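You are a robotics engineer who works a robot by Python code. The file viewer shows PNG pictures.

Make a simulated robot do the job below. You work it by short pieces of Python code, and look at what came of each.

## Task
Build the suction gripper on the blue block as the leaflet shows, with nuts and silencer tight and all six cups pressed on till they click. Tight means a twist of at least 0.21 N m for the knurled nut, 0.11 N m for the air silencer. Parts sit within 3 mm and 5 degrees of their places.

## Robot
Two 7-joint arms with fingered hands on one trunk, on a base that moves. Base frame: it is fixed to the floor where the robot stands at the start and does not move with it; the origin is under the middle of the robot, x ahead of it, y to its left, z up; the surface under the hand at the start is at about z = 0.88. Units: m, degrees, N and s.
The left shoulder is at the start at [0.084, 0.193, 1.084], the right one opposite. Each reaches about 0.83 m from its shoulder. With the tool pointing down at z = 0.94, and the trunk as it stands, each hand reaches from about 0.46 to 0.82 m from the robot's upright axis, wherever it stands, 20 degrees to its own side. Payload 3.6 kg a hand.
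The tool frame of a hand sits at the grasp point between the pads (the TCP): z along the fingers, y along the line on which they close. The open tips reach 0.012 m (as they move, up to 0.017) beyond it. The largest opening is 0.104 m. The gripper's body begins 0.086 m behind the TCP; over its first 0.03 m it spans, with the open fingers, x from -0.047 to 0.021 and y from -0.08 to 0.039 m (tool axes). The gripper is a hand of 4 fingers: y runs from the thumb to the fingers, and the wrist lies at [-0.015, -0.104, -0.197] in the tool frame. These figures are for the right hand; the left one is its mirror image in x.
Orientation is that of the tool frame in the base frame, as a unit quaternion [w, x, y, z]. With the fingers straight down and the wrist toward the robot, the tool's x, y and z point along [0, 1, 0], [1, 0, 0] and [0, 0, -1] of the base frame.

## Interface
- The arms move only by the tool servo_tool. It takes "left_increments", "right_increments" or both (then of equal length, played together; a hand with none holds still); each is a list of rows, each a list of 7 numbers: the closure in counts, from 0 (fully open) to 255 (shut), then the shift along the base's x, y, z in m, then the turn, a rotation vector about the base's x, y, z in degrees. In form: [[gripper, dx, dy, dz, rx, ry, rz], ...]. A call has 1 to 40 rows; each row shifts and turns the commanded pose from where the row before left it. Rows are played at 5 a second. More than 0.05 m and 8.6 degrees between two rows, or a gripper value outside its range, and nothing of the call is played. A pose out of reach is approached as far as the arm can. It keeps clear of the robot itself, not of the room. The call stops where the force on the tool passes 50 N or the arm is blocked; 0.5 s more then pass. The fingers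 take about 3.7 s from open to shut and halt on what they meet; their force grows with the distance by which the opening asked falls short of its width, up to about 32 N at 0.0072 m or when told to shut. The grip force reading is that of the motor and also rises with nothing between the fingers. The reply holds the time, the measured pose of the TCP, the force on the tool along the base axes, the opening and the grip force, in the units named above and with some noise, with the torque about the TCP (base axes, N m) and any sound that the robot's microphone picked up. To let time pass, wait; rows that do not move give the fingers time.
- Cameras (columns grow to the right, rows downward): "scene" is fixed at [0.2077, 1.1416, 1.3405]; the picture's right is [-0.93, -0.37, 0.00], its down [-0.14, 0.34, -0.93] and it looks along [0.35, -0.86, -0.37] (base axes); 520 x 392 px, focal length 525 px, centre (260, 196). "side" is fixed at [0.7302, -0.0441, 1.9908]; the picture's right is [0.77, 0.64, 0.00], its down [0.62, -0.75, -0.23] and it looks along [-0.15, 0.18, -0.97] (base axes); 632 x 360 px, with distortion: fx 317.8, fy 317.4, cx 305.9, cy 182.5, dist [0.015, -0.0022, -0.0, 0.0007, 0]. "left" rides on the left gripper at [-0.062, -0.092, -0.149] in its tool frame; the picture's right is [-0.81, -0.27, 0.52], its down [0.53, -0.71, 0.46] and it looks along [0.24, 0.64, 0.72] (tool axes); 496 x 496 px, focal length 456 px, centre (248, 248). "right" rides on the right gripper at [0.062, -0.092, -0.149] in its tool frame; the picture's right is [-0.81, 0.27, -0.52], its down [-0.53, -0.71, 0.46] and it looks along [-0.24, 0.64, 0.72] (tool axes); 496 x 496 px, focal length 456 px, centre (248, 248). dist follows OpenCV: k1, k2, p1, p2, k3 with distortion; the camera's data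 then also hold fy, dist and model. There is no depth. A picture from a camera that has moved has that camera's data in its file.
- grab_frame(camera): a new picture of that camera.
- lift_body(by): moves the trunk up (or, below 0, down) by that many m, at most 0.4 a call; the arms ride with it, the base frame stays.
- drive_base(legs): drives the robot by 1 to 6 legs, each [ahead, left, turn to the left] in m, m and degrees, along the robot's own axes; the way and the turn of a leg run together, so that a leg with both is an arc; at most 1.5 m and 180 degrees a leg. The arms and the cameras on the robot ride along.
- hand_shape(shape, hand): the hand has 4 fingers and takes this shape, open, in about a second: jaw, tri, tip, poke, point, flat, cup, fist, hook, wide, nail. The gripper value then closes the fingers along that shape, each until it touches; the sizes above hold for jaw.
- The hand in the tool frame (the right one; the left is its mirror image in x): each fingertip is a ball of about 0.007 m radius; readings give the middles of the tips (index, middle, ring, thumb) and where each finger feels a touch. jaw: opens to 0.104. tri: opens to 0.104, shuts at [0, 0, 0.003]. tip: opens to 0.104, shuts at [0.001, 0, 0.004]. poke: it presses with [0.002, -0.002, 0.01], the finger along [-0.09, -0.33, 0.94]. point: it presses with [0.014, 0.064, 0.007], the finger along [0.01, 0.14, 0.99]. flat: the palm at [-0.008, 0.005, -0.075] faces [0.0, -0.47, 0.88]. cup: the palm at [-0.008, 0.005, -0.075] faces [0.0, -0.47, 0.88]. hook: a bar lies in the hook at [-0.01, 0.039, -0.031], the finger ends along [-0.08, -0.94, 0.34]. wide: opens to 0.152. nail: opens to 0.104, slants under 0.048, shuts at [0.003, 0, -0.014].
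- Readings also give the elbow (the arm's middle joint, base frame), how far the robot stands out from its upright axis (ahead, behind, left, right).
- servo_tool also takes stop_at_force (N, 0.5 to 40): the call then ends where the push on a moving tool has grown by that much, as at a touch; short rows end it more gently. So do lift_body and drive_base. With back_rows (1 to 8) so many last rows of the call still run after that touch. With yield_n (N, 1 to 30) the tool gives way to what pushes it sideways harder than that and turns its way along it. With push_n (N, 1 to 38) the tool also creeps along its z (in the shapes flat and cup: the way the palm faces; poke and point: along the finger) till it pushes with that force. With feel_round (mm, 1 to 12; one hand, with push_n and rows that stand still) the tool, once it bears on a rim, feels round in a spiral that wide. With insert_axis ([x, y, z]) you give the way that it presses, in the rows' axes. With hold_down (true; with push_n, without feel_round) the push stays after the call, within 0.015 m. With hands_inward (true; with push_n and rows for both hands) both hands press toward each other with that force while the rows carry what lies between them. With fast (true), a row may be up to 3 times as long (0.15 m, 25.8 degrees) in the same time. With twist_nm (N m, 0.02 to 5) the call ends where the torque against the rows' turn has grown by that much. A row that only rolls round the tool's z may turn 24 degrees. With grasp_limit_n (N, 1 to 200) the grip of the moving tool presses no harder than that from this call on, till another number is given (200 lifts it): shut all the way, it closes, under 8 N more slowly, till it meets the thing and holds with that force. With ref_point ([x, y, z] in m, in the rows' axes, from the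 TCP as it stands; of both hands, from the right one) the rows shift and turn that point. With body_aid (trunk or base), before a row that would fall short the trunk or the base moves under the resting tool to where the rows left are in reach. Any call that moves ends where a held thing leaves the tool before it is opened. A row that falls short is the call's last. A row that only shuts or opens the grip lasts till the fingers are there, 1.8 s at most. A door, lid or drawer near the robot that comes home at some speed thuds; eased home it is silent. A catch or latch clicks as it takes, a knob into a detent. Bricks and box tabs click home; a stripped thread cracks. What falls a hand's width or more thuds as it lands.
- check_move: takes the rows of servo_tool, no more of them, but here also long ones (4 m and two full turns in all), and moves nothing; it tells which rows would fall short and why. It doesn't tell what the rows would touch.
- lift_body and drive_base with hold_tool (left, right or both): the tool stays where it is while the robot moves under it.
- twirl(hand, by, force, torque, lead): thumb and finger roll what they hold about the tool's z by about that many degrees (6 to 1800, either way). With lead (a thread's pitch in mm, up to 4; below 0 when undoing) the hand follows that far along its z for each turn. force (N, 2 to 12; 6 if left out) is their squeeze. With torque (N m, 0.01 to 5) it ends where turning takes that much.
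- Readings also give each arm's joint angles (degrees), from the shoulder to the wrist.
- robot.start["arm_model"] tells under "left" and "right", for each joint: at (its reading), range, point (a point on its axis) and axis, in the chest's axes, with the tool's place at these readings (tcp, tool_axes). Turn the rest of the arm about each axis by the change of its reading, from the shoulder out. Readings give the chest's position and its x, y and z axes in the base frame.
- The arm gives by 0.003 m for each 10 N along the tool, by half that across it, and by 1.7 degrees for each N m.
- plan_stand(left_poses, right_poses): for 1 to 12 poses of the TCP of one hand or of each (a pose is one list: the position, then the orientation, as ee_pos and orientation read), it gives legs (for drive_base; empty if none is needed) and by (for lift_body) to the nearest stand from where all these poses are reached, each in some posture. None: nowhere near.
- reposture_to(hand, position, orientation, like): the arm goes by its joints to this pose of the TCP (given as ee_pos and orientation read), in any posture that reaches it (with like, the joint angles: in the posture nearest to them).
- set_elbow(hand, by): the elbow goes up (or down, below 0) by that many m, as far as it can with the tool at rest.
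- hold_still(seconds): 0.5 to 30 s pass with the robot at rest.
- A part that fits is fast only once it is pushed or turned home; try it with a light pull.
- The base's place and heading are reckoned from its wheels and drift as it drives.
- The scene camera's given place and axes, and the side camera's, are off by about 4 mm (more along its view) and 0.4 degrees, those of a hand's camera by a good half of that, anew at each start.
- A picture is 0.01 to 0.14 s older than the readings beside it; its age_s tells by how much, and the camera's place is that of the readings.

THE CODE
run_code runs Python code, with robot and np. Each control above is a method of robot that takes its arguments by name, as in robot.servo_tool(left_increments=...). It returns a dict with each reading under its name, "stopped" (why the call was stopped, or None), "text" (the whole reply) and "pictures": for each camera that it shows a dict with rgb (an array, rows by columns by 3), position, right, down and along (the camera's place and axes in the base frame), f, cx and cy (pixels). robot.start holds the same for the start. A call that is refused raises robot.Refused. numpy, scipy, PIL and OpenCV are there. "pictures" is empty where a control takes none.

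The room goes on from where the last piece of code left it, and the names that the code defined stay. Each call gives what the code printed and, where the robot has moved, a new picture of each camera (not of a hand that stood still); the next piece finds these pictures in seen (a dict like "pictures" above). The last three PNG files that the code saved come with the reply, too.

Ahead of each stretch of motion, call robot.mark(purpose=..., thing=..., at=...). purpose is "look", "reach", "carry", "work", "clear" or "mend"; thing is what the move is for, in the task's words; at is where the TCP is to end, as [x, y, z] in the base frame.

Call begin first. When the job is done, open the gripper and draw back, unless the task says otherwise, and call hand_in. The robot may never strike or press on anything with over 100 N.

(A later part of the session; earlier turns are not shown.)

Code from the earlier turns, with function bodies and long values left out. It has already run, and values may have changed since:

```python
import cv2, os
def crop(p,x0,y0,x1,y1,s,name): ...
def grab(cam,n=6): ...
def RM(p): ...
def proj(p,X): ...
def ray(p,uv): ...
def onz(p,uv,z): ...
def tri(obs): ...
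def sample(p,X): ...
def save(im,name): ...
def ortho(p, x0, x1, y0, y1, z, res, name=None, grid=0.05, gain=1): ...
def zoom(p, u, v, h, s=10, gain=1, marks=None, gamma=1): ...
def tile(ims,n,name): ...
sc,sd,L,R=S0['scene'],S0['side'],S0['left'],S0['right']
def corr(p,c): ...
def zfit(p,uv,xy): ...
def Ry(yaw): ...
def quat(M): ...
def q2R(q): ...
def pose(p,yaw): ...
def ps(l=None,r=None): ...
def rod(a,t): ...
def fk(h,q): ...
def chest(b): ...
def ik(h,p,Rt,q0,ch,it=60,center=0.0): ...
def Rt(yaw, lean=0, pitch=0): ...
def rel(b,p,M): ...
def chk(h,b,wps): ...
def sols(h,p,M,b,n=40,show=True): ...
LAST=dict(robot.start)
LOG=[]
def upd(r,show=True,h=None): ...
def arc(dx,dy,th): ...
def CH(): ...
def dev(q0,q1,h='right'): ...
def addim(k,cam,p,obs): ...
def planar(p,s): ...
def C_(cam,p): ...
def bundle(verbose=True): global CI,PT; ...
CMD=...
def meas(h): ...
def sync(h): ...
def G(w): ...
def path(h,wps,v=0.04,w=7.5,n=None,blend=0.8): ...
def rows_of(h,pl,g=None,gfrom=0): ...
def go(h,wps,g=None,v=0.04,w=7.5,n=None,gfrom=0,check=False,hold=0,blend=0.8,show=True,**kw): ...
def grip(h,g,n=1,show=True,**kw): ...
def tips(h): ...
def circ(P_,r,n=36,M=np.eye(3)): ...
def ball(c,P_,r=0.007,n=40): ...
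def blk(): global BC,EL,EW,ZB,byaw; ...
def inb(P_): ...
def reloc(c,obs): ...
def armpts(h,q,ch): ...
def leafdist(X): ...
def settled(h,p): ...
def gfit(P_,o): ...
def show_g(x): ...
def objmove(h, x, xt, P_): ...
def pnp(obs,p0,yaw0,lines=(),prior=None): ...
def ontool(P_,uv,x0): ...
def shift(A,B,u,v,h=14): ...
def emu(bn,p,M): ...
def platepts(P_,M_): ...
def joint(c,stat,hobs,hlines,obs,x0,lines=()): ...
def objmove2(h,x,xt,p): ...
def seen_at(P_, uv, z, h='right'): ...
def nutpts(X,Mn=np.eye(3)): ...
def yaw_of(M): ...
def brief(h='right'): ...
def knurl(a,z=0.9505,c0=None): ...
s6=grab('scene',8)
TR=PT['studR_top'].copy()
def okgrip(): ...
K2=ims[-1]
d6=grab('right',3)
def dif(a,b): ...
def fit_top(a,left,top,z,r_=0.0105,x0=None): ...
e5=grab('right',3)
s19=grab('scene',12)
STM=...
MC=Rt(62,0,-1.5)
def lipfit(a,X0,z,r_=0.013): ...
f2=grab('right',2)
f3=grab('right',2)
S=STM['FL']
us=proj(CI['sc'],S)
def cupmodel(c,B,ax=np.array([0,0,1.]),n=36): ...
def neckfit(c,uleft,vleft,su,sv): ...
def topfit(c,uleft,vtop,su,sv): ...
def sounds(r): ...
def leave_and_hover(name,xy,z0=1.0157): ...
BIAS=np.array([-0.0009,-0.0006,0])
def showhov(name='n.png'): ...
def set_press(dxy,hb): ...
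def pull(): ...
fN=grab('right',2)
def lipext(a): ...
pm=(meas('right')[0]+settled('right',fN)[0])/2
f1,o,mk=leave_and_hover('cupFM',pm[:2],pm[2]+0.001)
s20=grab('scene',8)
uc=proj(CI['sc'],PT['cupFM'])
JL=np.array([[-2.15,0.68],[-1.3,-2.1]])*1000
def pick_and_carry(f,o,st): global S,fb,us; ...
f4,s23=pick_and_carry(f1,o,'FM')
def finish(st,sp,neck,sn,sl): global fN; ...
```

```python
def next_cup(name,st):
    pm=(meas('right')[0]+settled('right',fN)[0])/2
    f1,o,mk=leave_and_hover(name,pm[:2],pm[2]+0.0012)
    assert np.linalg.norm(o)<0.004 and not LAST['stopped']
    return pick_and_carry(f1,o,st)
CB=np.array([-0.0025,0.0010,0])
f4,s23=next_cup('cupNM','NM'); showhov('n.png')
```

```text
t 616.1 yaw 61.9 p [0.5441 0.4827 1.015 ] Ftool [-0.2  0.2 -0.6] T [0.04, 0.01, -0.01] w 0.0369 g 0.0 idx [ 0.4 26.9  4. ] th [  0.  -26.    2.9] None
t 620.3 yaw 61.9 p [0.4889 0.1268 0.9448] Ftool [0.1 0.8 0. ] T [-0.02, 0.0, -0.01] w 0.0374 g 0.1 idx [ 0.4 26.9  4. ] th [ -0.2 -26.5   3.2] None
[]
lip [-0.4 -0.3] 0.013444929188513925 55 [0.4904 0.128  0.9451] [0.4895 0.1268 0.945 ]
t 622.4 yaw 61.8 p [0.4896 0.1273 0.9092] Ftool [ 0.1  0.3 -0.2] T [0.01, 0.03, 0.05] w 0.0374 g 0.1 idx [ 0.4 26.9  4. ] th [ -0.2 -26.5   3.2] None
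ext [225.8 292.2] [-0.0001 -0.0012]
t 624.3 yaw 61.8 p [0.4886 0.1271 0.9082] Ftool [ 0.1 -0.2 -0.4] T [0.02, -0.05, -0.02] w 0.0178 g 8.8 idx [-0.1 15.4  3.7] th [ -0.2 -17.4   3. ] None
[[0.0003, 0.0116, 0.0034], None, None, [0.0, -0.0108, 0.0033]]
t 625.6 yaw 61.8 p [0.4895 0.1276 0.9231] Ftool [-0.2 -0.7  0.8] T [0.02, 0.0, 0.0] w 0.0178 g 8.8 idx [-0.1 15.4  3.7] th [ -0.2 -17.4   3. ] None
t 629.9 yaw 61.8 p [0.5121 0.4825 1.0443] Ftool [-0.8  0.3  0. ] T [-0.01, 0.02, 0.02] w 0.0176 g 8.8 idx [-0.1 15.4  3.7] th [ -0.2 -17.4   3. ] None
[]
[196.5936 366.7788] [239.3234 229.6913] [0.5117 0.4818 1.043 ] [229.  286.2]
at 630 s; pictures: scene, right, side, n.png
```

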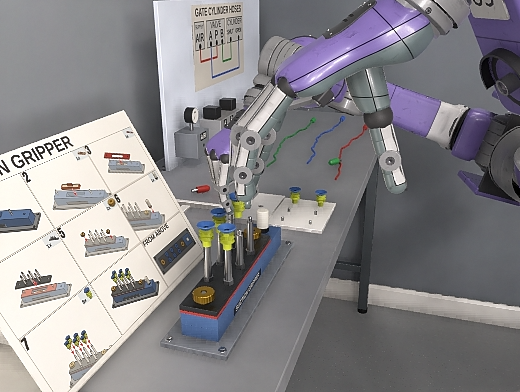

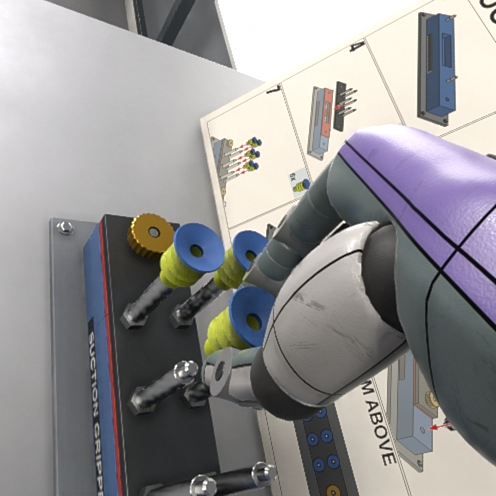

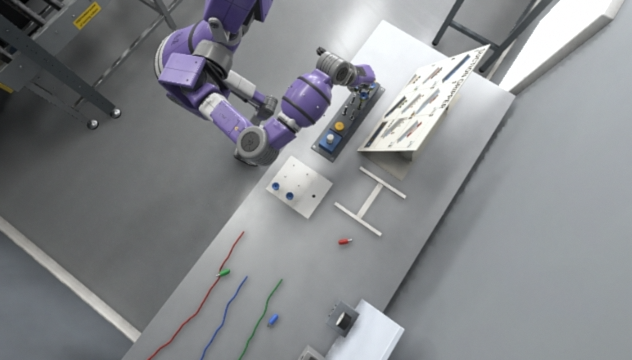

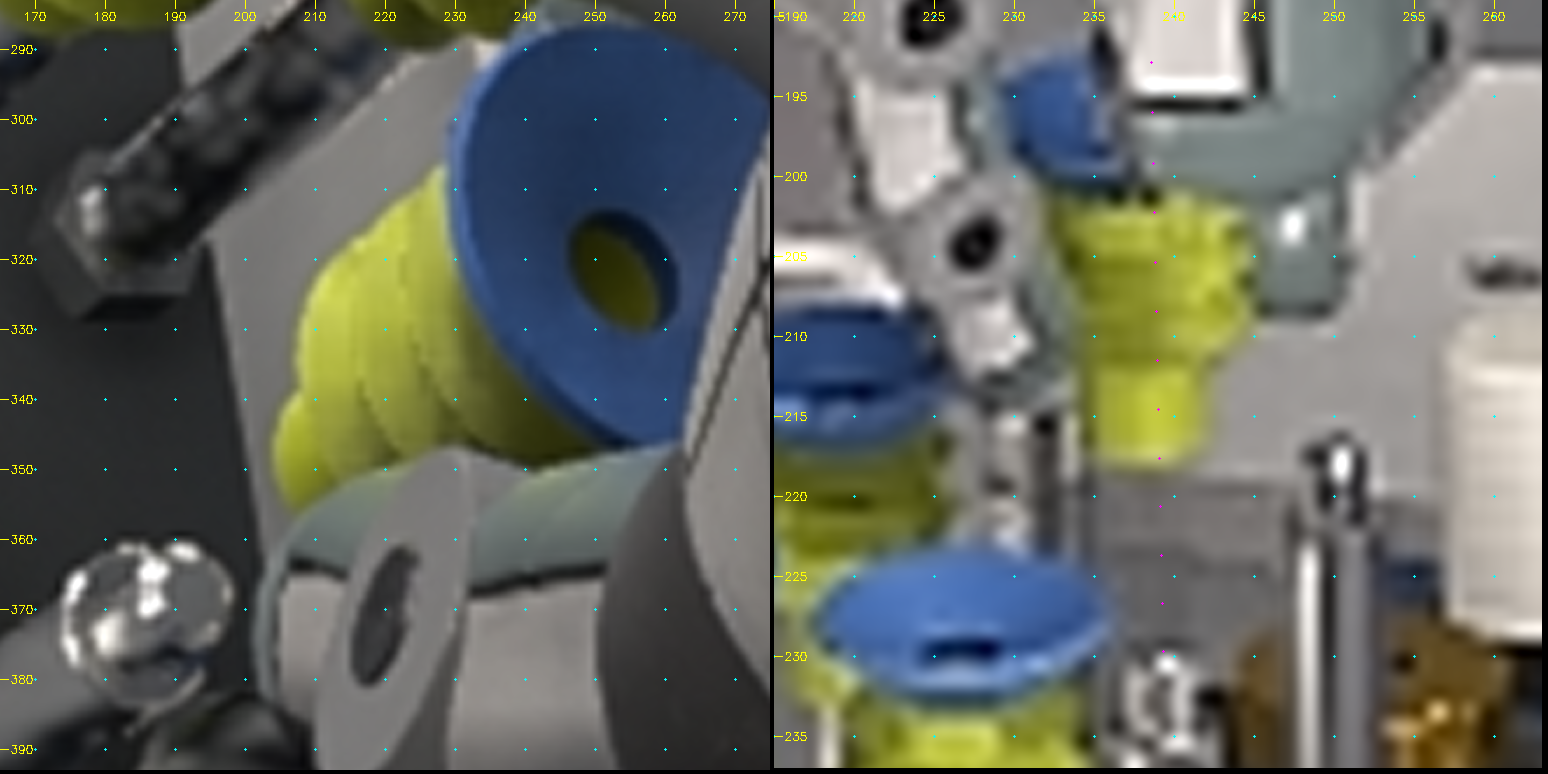

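```python
tile(finish('NM',(192.7,366.7),(203.9,347),(238.1,216.9),None),3,'n.png')
```

```text
reloc [ 1.52 -0.24  0.73] [ 0.4  0.   1.5 -0.2  0.7]
[ 1.0032  1.1645 21.374 ] [ 0.1 -0.1  0.2  0.3]
t 631.4 yaw 61.8 p [0.5089 0.4808 1.026 ] Ftool [-0.3 -0.1 -0.8] T [0.02, -0.04, 0.01] w 0.0176 g 8.5 idx [-0.1 15.4  3.7] th [ -0.2 -17.4   3. ] None
t 634.3 yaw 61.8 p [0.5116 0.4812 1.0154] Ftool [-0.2  0.  -0.9] T [0.03, 0.01, -0.02] w 0.0175 g 8.4 idx [-0.1 15.4  3.7] th [ -0.2 -17.4   3. ] stopped in row 11 (right hand): the force on the tool changed by as much as was asked; the commanded pose now lies on the row's line, as far along as the tool got
["stopped in row 11 (right hand): the force on the tool changed by as much as was asked; the commanded pose now lies on the row's line, as far along as the tool got"] [[0.0, 0.0111, 0.0043], None, None, [-0.0005, -0.0108, 0.0039]]
on spigot by 0.006883030286508829
t 635.6 yaw 61.9 p [0.5104 0.4815 1.0136] Ftool [ -2.8  -1.5 -11. ] T [0.04, -0.02, 0.0] w 0.0188 g 13.4 idx [ 0.6 14.5  2.4] th [ -0.2 -17.4   3. ] None
['heard: snap'] [[0.0002, 0.0111, 0.0024], None, None, [0.0, -0.0117, 0.0028]] [1.06, -0.84, 7.39]
t 637.1 yaw 62.0 p [0.511  0.4804 1.0134] Ftool [-0.9 -0.6  2.7] T [0.05, -0.03, 0.02] w 0.0183 g 12.4 idx [ 1.1 14.6  4.3] th [  0.5 -15.9   2.2] None
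0.0082 [] [0.83, -1.51, -1.65]
at 637 s; pictures: scene, right, side, n.png
```

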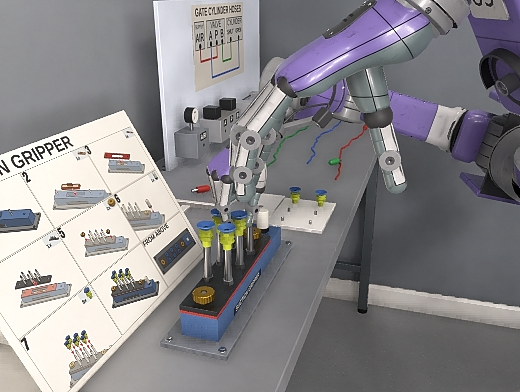

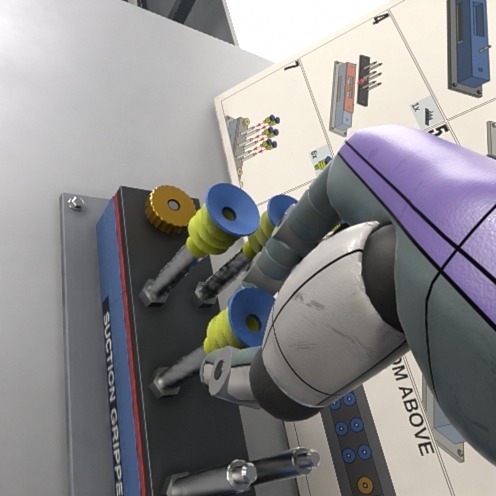

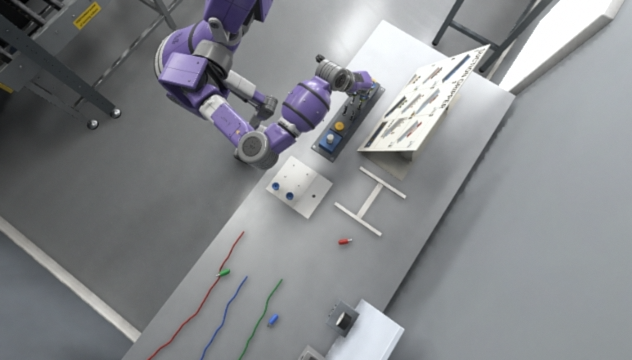

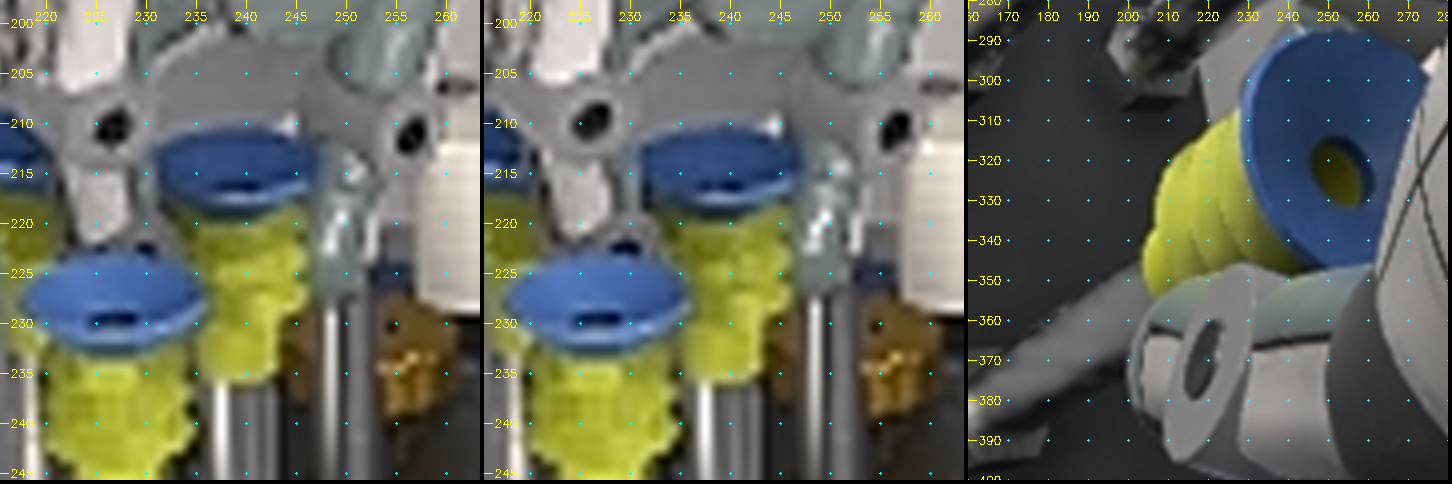

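```python
BIAS=np.array([-0.0014,-0.0008,0])
f4,s23=next_cup('cupFR','FR'); showhov('n.png')
```

```text
t 638.7 yaw 61.9 p [0.5106 0.4807 1.016 ] Ftool [ 0.7  1.1 -0.3] T [0.01, -0.02, 0.01] w 0.0376 g 0.1 idx [ 0.3 25.8  4. ] th [  0.1 -27.3   2.7] None
t 643.3 yaw 61.9 p [0.5513 0.0798 0.9431] Ftool [-0.3  0.1  0.2] T [0.02, -0.01, 0.02] w 0.0374 g 0.1 idx [ 0.3 25.8  4. ] th [  0.1 -27.3   2.7] None
[]
lip [ 1.2 -0.6] 0.013374390511599539 52 [0.5517 0.079  0.9428] [0.5521 0.0794 0.945 ]
t 645.4 yaw 61.9 p [0.5533 0.0782 0.9086] Ftool [ 0.2 -0.5 -0.3] T [-0.01, 0.0, -0.01] w 0.0374 g 0.1 idx [ 0.3 25.8  4. ] th [  0.1 -27.3   2.7] None
ext [227.  291.2] [-0.0004 -0.0006]
t 647.4 yaw 61.9 p [0.5532 0.0782 0.9088] Ftool [ 0.6 -0.8 -0. ] T [0.0, 0.02, 0.01] w 0.0206 g 9.1 idx [ 0.9 15.6  4. ] th [  0.5 -15.3   1.6] None
[[0.0009, 0.0108, 0.003], None, None, [-0.0008, -0.01, 0.0031]]
t 648.7 yaw 61.9 p [0.5519 0.0794 0.9232] Ftool [-0.1  0.5  0.4] T [0.0, 0.0, 0.04] w 0.0206 g 9.0 idx [ 0.9 15.6  4. ] th [  0.5 -15.3   1.6] None
t 652.9 yaw 61.9 p [0.5443 0.434  1.0452] Ftool [-0.4 -0.   0.2] T [-0.01, 0.04, -0.05] w 0.0206 g 8.6 idx [ 0.9 15.6  4. ] th [  0.5 -15.3   1.6] None
[]
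[198.6439 367.059 ] [231.3897 214.7023] [0.5455 0.4339 1.0441] [230.2 287.6]
at 653 s; pictures: scene, right, side, n.png
```

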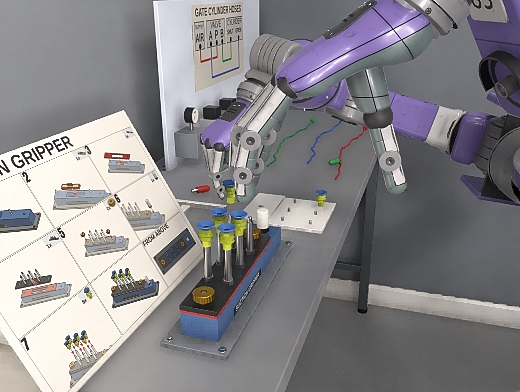

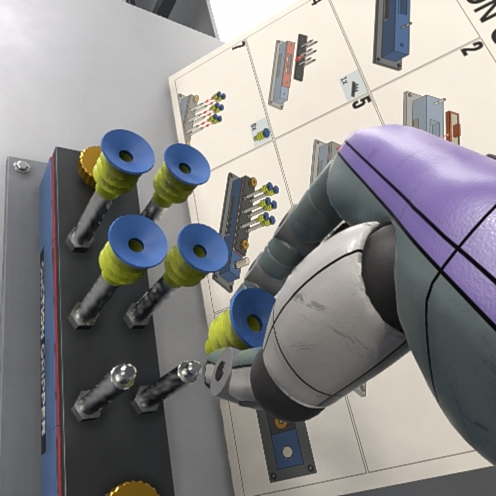

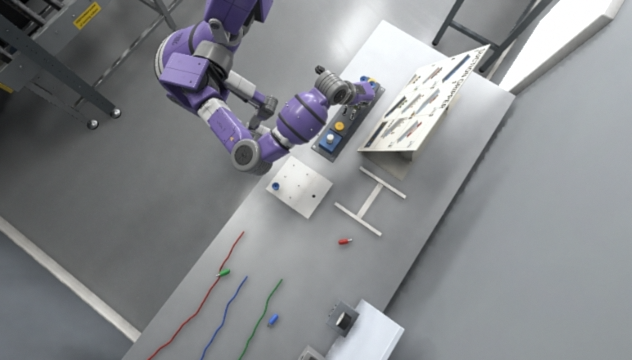

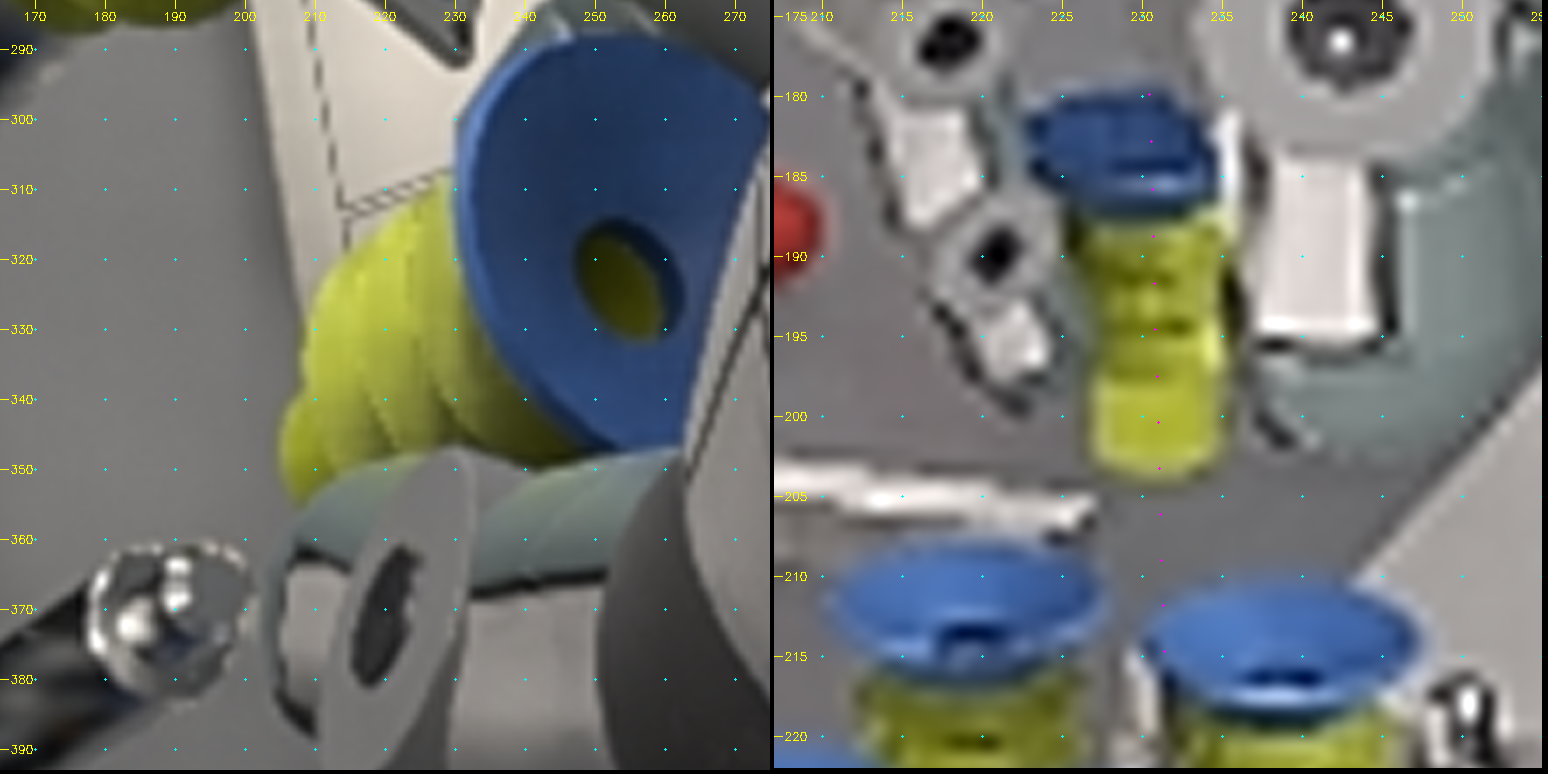

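```python
tile(finish('FR',(196.2,366.0),(204.8,346.5),(230.9,202.8),None),3,'n.png')
```

```text
reloc [ 0.97 -0.57  0.35] [ 0.3  0.1  1.  -0.6  0.3]
[-0.2301  1.103  21.2337] [ 0.1 -0.1  0.1  0.1]
t 654.4 yaw 61.9 p [0.5455 0.4323 1.0258] Ftool [ 0.8 -0.1  0.2] T [0.04, 0.02, -0.01] w 0.0206 g 9.2 idx [ 0.9 15.6  4. ] th [  0.5 -15.3   1.6] None
t 657.4 yaw 61.9 p [0.5447 0.4327 1.0162] Ftool [-0.2 -0.2 -1.9] T [0.01, 0.01, -0.02] w 0.0207 g 9.1 idx [ 0.6 15.5  2.8] th [  0.3 -15.7   3.7] stopped in row 11 (right hand): the force on the tool changed by as much as was asked; the commanded pose now lies on the row's line, as far along as the tool got
["stopped in row 11 (right hand): the force on the tool changed by as much as was asked; the commanded pose now lies on the row's line, as far along as the tool got"] [[0.001, 0.0116, 0.0028], None, None, [-0.0001, -0.0107, 0.0028]]
on spigot by 0.007202231571089568
t 658.7 yaw 61.9 p [0.5451 0.4336 1.0137] Ftool [ -1.    1.1 -10.7] T [-0.03, 0.02, 0.04] w 0.0189 g 13.0 idx [ 0.5 14.4  3.8] th [ -0.8 -15.2   2.2] None
['heard: snap'] [[0.0007, 0.011, 0.0034], None, None, [0.0001, -0.0102, 0.0027]] [0.42, -0.1, 7.74]
t 660.2 yaw 61.8 p [0.545  0.4326 1.0147] Ftool [-0.9  0.3  1.5] T [0.03, 0.03, 0.03] w 0.0186 g 13.1 idx [ 0.9 15.6  3.8] th [  0.1 -16.5   3. ] None
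0.0081 [] [0.14, 0.22, -1.53]
at 660 s; pictures: scene, right, side, n.png
```

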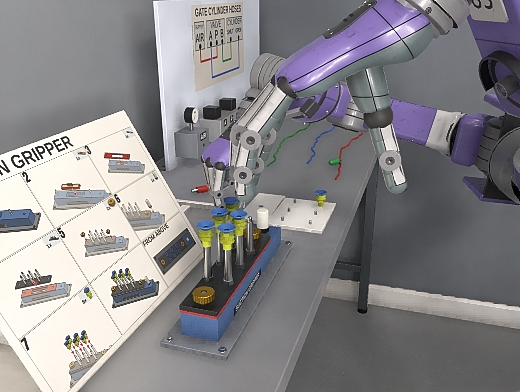

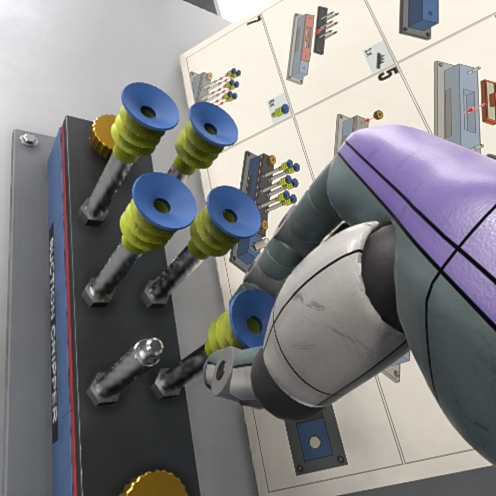

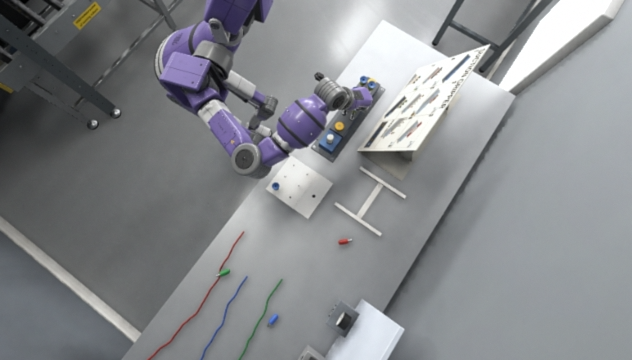

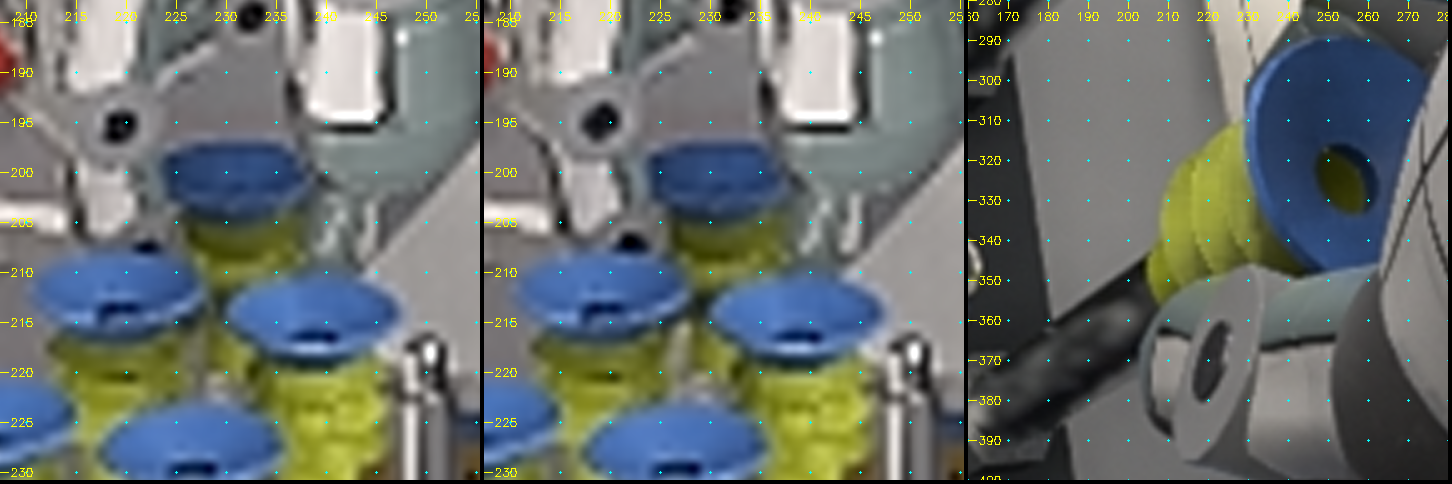

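```python
f4,s23=next_cup('cupNR','NR'); showhov('n.png')
```

```text
t 661.8 yaw 61.8 p [0.5444 0.4331 1.0151] Ftool [-0.4  0.1  0.1] T [0.0, 0.0, 0.02] w 0.0375 g 0.1 idx [-0.1 26.7  3.8] th [  0.7 -27.2   3.4] None
t 666.0 yaw 61.9 p [0.4927 0.0773 0.9449] Ftool [-0.2  0.5 -1.1] T [0.03, 0.01, 0.01] w 0.0377 g 0.0 idx [-0.1 26.7  3.8] th [  0.7 -27.2   3.4] None
[]
lip [ 0.9 -0.6] 0.013412713549563146 54 [0.493  0.076  0.9446] [0.4925 0.075  0.945 ]
t 668.2 yaw 61.9 p [0.4921 0.075  0.9076] Ftool [-0.5  0.5  0.1] T [-0.02, 0.02, 0.0] w 0.0377 g 0.1 idx [-0.1 26.7  3.8] th [  0.7 -27.2   3.4] None
ext [228.2 289.4] [-0.0006  0.0004]
t 669.9 yaw 61.9 p [0.4921 0.075  0.9076] Ftool [-0.2 -0.2 -0.2] T [0.04, 0.02, -0.01] w 0.0183 g 9.2 idx [ 0.4 15.4  4. ] th [ -0.2 -17.2   1.8] None
[[0.0005, 0.0094, 0.0037], None, None, [-0.0003, -0.0113, 0.0032]]
t 671.3 yaw 61.9 p [0.4918 0.074  0.9213] Ftool [-0.4 -0.1  0.8] T [-0.01, 0.01, 0.0] w 0.0183 g 8.7 idx [ 0.4 15.4  4. ] th [ -0.2 -17.2   1.8] None
t 675.6 yaw 61.9 p [0.5126 0.4305 1.0436] Ftool [0.1 0.2 0.1] T [0.03, 0.0, -0.02] w 0.017 g 9.0 idx [ 0.4 15.4  4. ] th [ -0.2 -17.2   1.8] None
[]
[198.1046 364.4256] [250.064  217.1036] [0.5137 0.4306 1.0438] [227.8 289.6]
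at 676 s; pictures: scene, right, side, n.png
```

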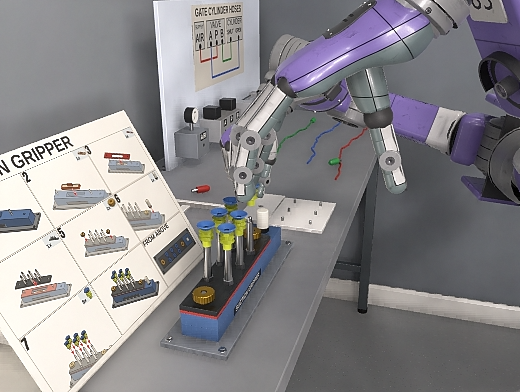

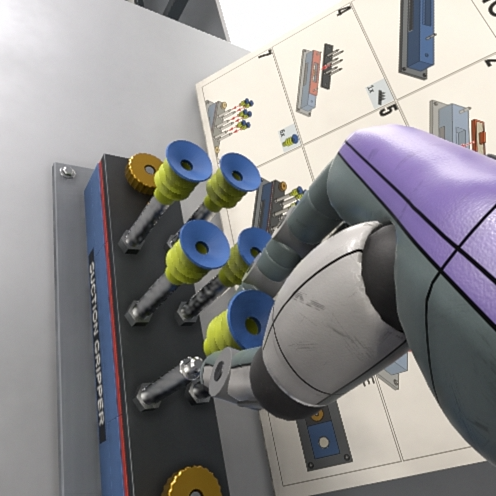

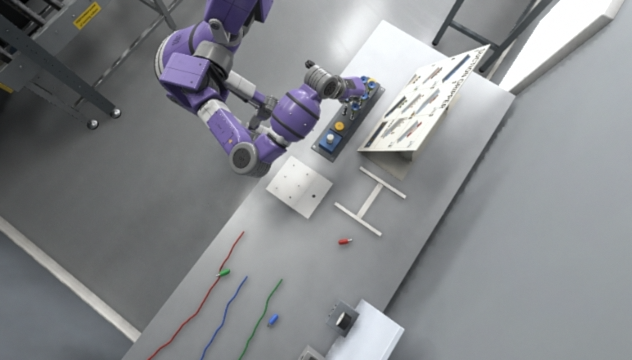

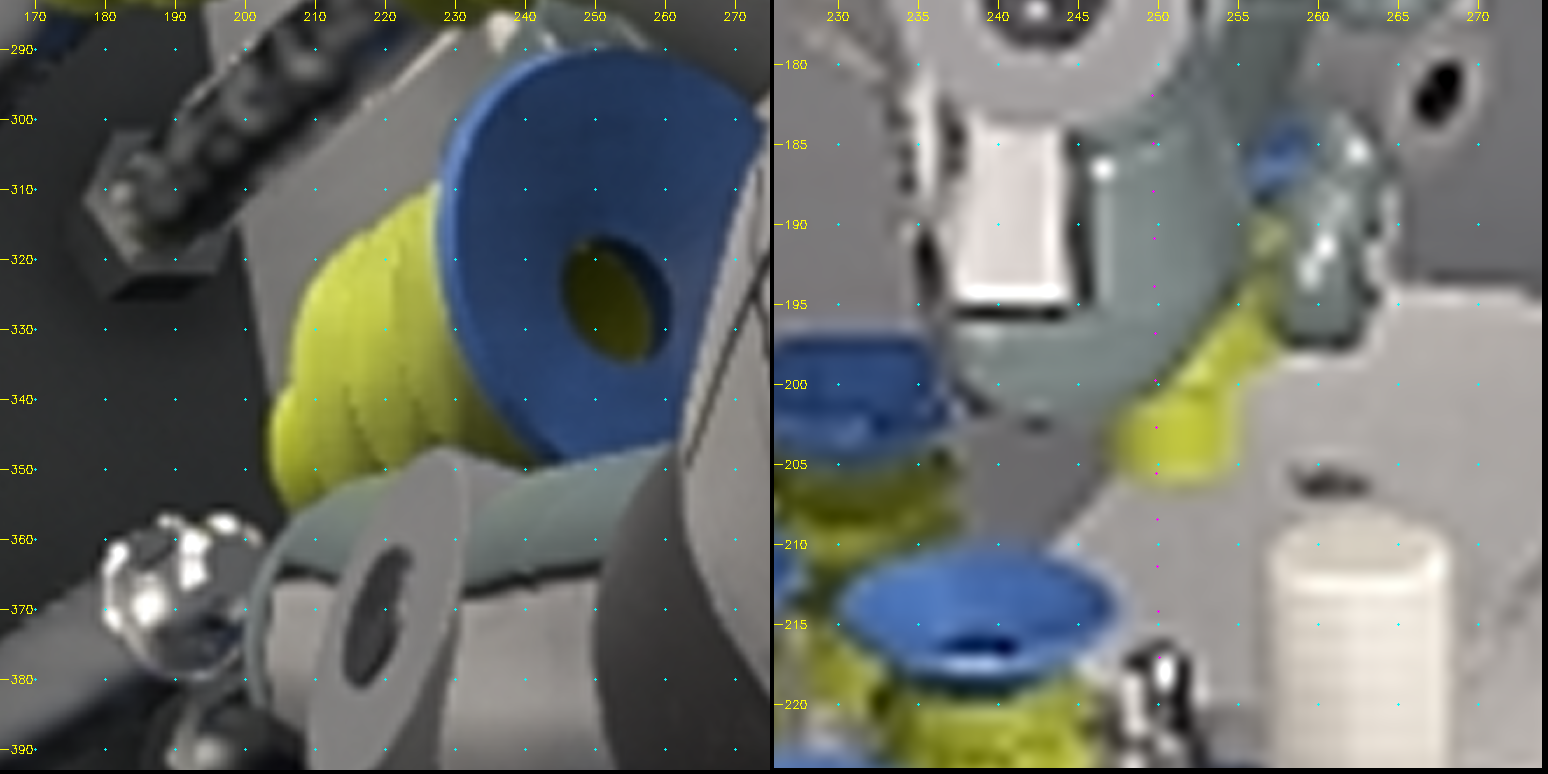

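```python
tile(finish('NR',(198.3,362.7),(203.3,346.5),(251.1,205.1),None),3,'n.png')
```

```text
reloc [-0.05 -0.71 -0.25] [-0.   0.2 -0.1 -0.7 -0.2]
[-1.9734 -0.3109 20.8369] [ 0.1 -0.1  0.2  0.3]
t 677.1 yaw 61.9 p [0.5138 0.4314 1.0254] Ftool [-0.5  0.4 -0.5] T [0.0, 0.01, 0.0] w 0.0167 g 8.4 idx [ 0.1 15.9  4. ] th [  0.5 -15.6   3.1] None
t 679.9 yaw 61.9 p [0.5132 0.4308 1.0154] Ftool [-0.5 -0.4 -1.3] T [0.03, 0.0, -0.02] w 0.0177 g 9.2 idx [-0.3 15.2  3.3] th [  0.5 -16.4   1.8] stopped in row 11 (right hand): the force on the tool changed by as much as was asked; the commanded pose now lies on the row's line, as far along as the tool got
["stopped in row 11 (right hand): the force on the tool changed by as much as was asked; the commanded pose now lies on the row's line, as far along as the tool got"] [[0.0002, 0.0107, 0.0032], None, None, [-0.0001, -0.0109, 0.0032]]
on spigot by 0.007482807281152359
t 681.2 yaw 62.0 p [0.5145 0.4313 1.0118] Ftool [ 1.1  0.9 -9.1] T [0.04, -0.05, -0.04] w 0.0179 g 13.4 idx [-0.3 15.2  3.3] th [ -2.  -16.6   1.4] None
['heard: snap'] [[0.0002, 0.0114, 0.0036], None, None, [-0.0011, -0.0097, 0.0012]] [-0.45, 0.14, 7.62]
t 682.7 yaw 61.9 p [0.5143 0.4313 1.0144] Ftool [ 1.4  0.3 -0.1] T [0.03, -0.01, 0.03] w 0.0169 g 13.0 idx [-0.3 15.2  3.3] th [  0.  -16.4   2. ] None
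0.007 [] [-1.12, 1.63, 0.42]
t 683.6 yaw 61.8 p [0.5142 0.4314 1.0147] Ftool [-0.2  1.1  2.3] T [0.05, -0.02, 0.02] w 0.017 g 12.8 idx [-0.3 15.2  3.3] th [  0.  -16.4   2. ] None
0.0015 [] [-0.83, 0.89, -1.97]
at 684 s; pictures: scene, right, side, n.png
```

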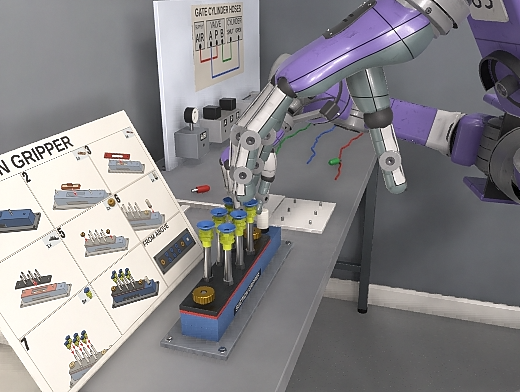

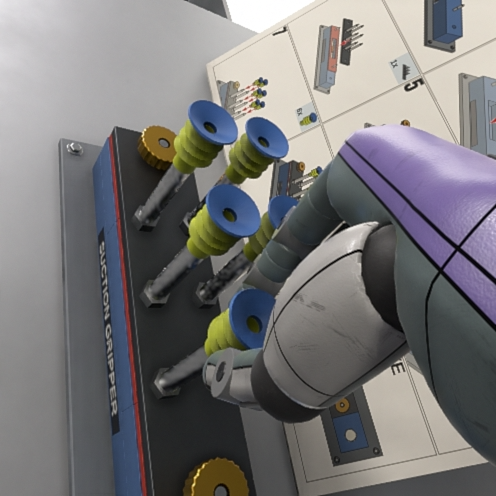

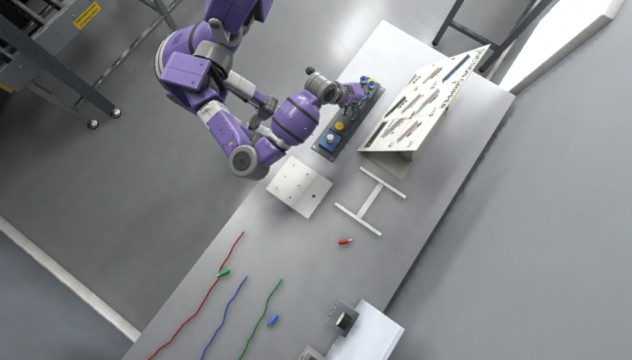

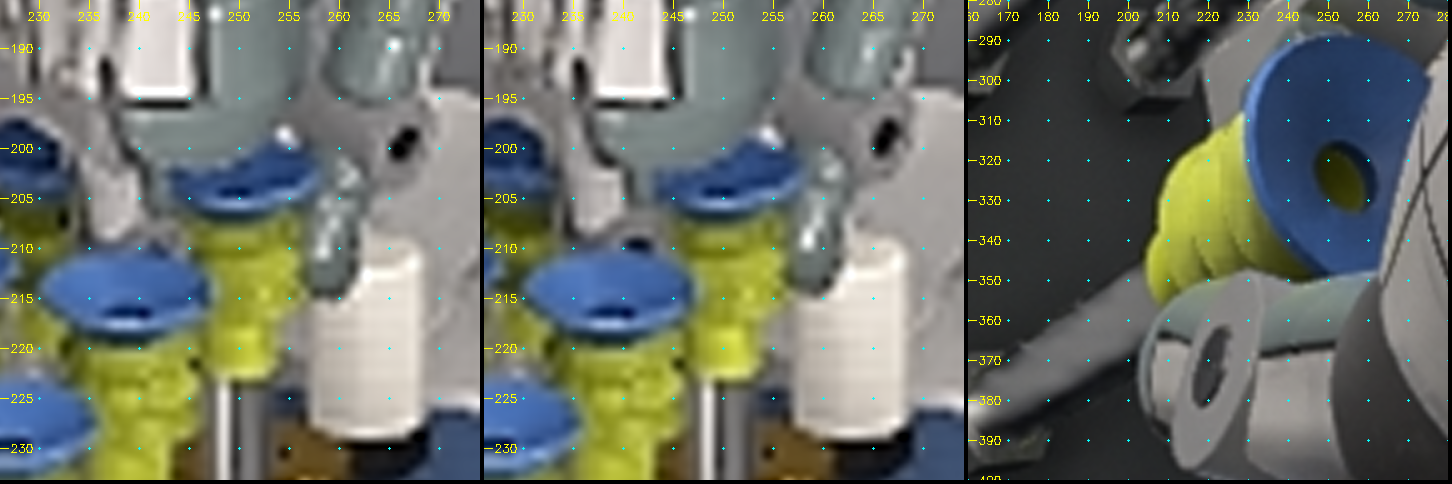

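```python
pm=(meas('right')[0]+settled('right',fN)[0])/2; CMD['right'][0]=pm+[0,0,0.0012]
end=[0.50,0.27,1.13]
robot.mark(purpose='clear',thing='suction cup',at=end)
r=grip('right',G(0.038),n=1,show=False); brief()
r=go('right',[(np.r_[pm[:2],1.085],None),(end,Rt(56,0,-1.5))],g=0,gfrom=0.55,v=0.022,hold=2,check=True,show=False); brief(); print(sounds(r))
gF=grab('right',6); sF=grab('scene',12); dF=grab('side',12)
tops=np.array([STM[k]+[0,0,0.0255] for k in STM])
mk=np.concatenate([proj(CI['sc'],circ(t,0.0131,14)) for t in tops])
tile([zoom(sF,228,262,75,6,marks=mk),zoom(gF,150,200,150,3)],2,'n.png')
tile([cv2.resize(np.clip(a['rgb'],0,255).astype(np.uint8)[:,130:530],None,fx=2.2,fy=2.2,interpolation=cv2.INTER_CUBIC) for a in (sd,dF)],2,'m.png')
```

```text
t 685.2 yaw 61.8 p [0.5145 0.4306 1.0157] Ftool [ 0.5  0.3 -0.4] T [0.0, -0.01, -0.02] w 0.0372 g 0.0 idx [ 0.  27.2  3.7] th [  0.1 -25.8   2.9] None
t 688.4 yaw 56.0 p [0.4996 0.2689 1.1311] Ftool [-0.2  0.5 -0.5] T [-0.03, 0.0, 0.01] w 0.0936 g 0.1 idx [-0.4 57.9  1.6] th [  0.2 -60.1   1.9] None
[]
at 703 s; pictures: scene, right, side, n.png, m.png
```

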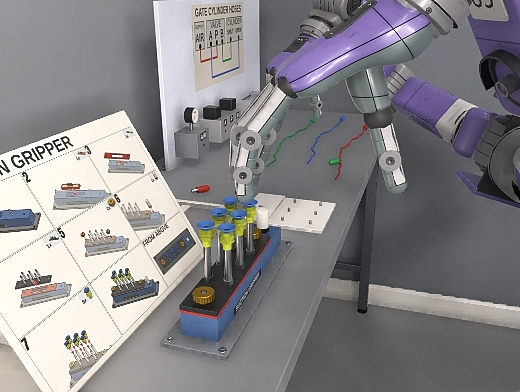

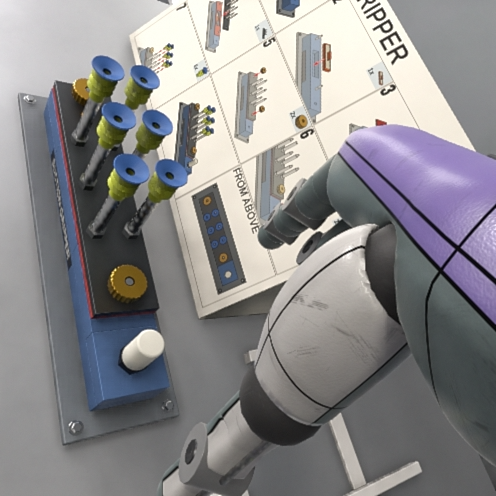

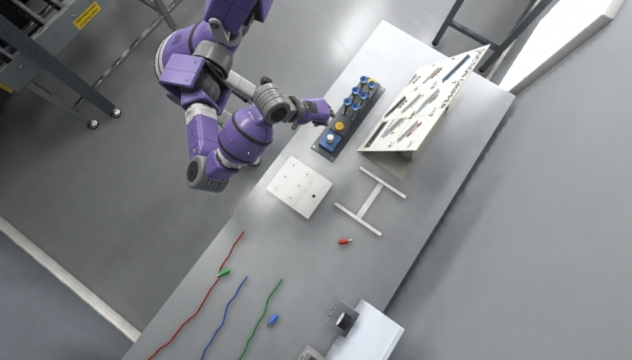

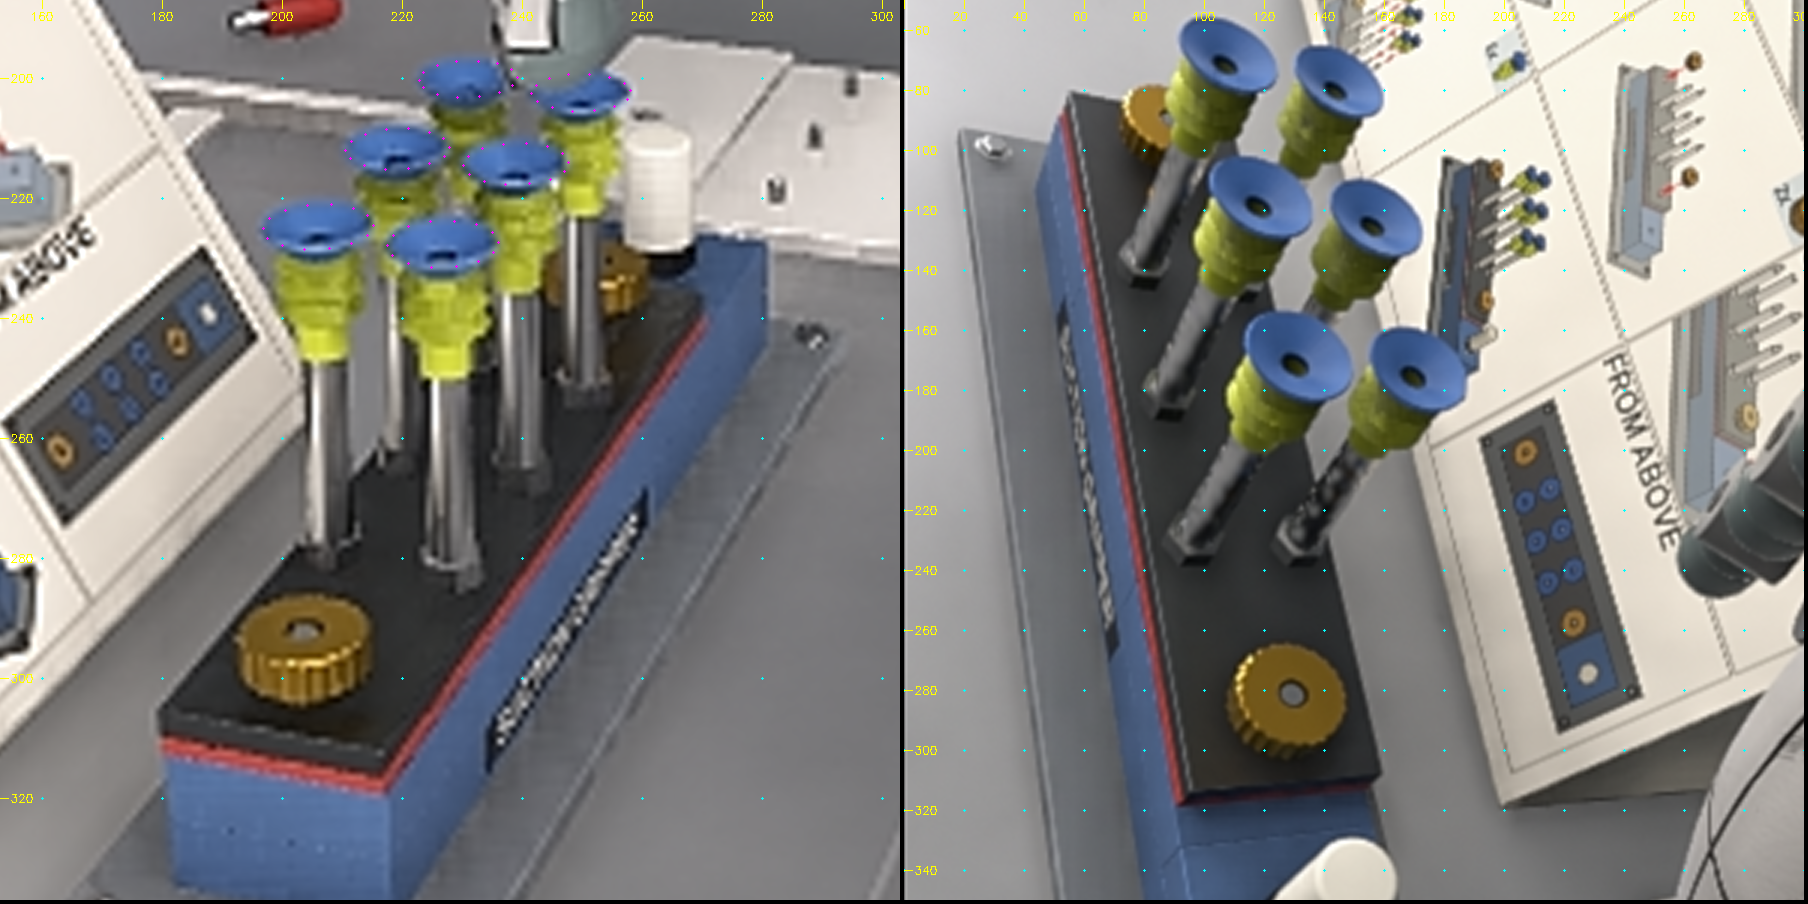

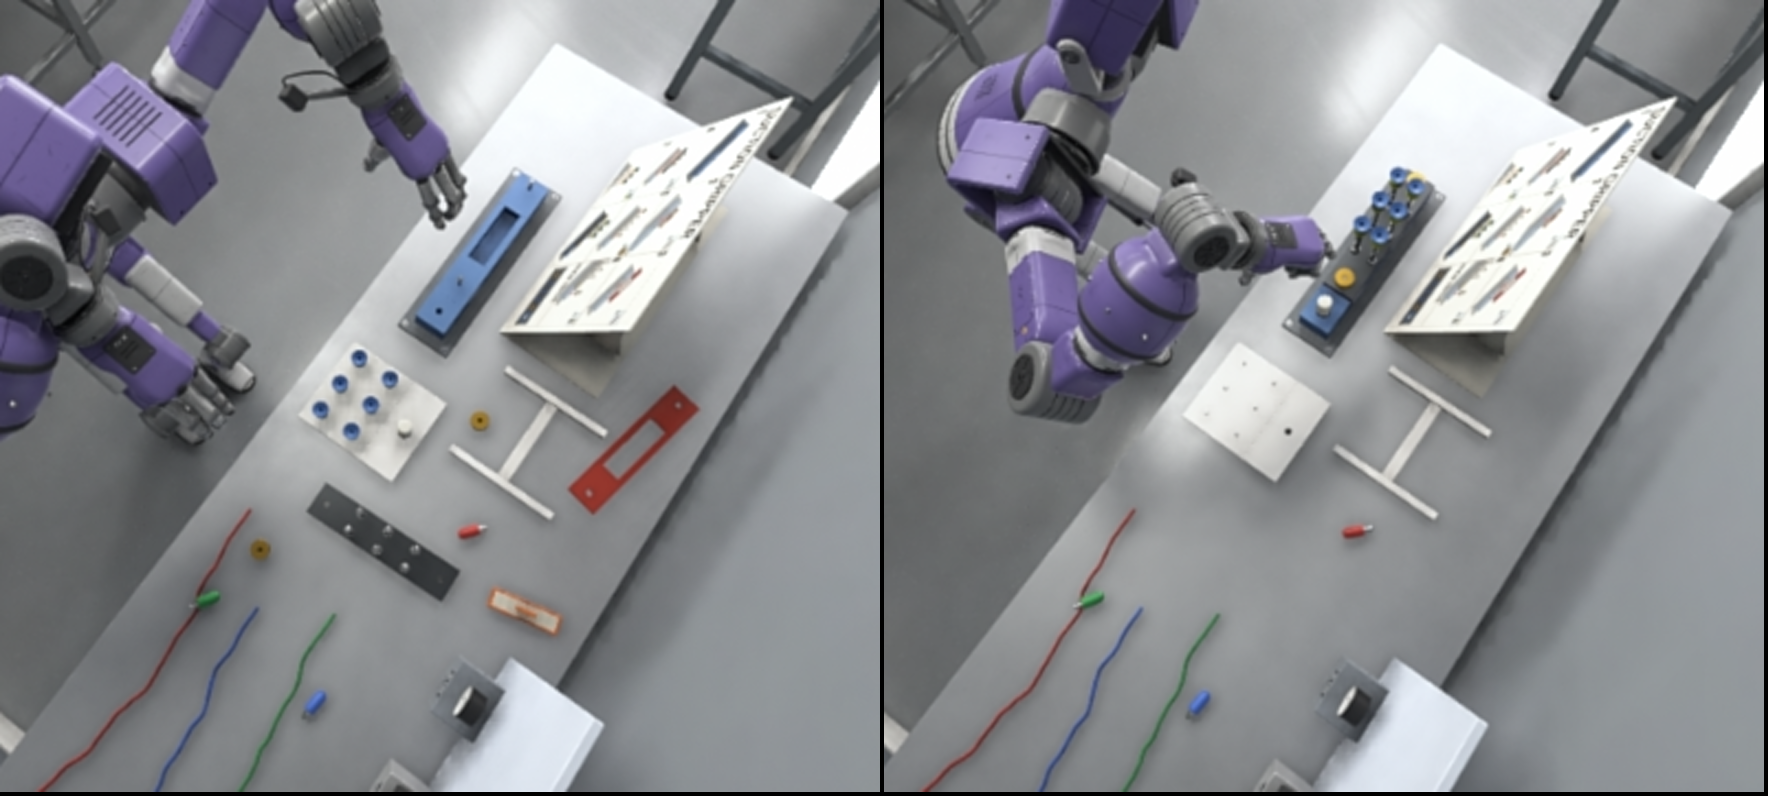

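```python
def unwrap(a,C0,z,r0,r1):
    c=C_('right',a); g=a['rgb'].astype(np.float32); u,v=proj(c,C0).astype(int)
    from scipy import ndimage as ni
    px=g[v-16:v+16,u-16:u+16]; m=(abs(px[...,0]-px[...,2])<22)&(px[...,2]>42)
    lab,n=ni.label(m); i=1+np.argmax([(lab==k).sum() for k in range(1,n+1)]); cy,cx=ni.center_of_mass(lab==i)
    C=onz(c,(u-16+cx+.5,v-16+cy+.5),0.9493); C[2]=z; an=np.radians(np.arange(100,300,0.15)); rr=np.arange(r0,r1,0.0001)
    U=proj(c,C+rr[:,None,None]*np.stack([np.cos(an),np.sin(an),0*an],-1)[None]).astype(np.float32)-0.5
    return np.clip(cv2.remap(g,U[...,0],U[...,1],cv2.INTER_CUBIC),0,255).astype(np.uint8)
tile([unwrap(a,TR,0.9505,0.012,0.019) for a in (K2,d6,e5,gF)],1,'n.png')
tile([zoom(s,203,296,16,12) for s in (s6,sF)]+[zoom(s,260,224,16,12,gamma=0.6) for s in (s19,sF)],4,'m.png')
print([(i,l) for i,L in enumerate(LOG) for l in L.split('\n') if 'heard' in l])
```

```text
[(158, 'heard: snap'), (174, 'heard: snap'), (184, 'heard: snap'), (195, 'heard: snap'), (205, 'heard: snap'), (215, 'heard: snap')]
at 703 s; pictures: n.png, m.png
```

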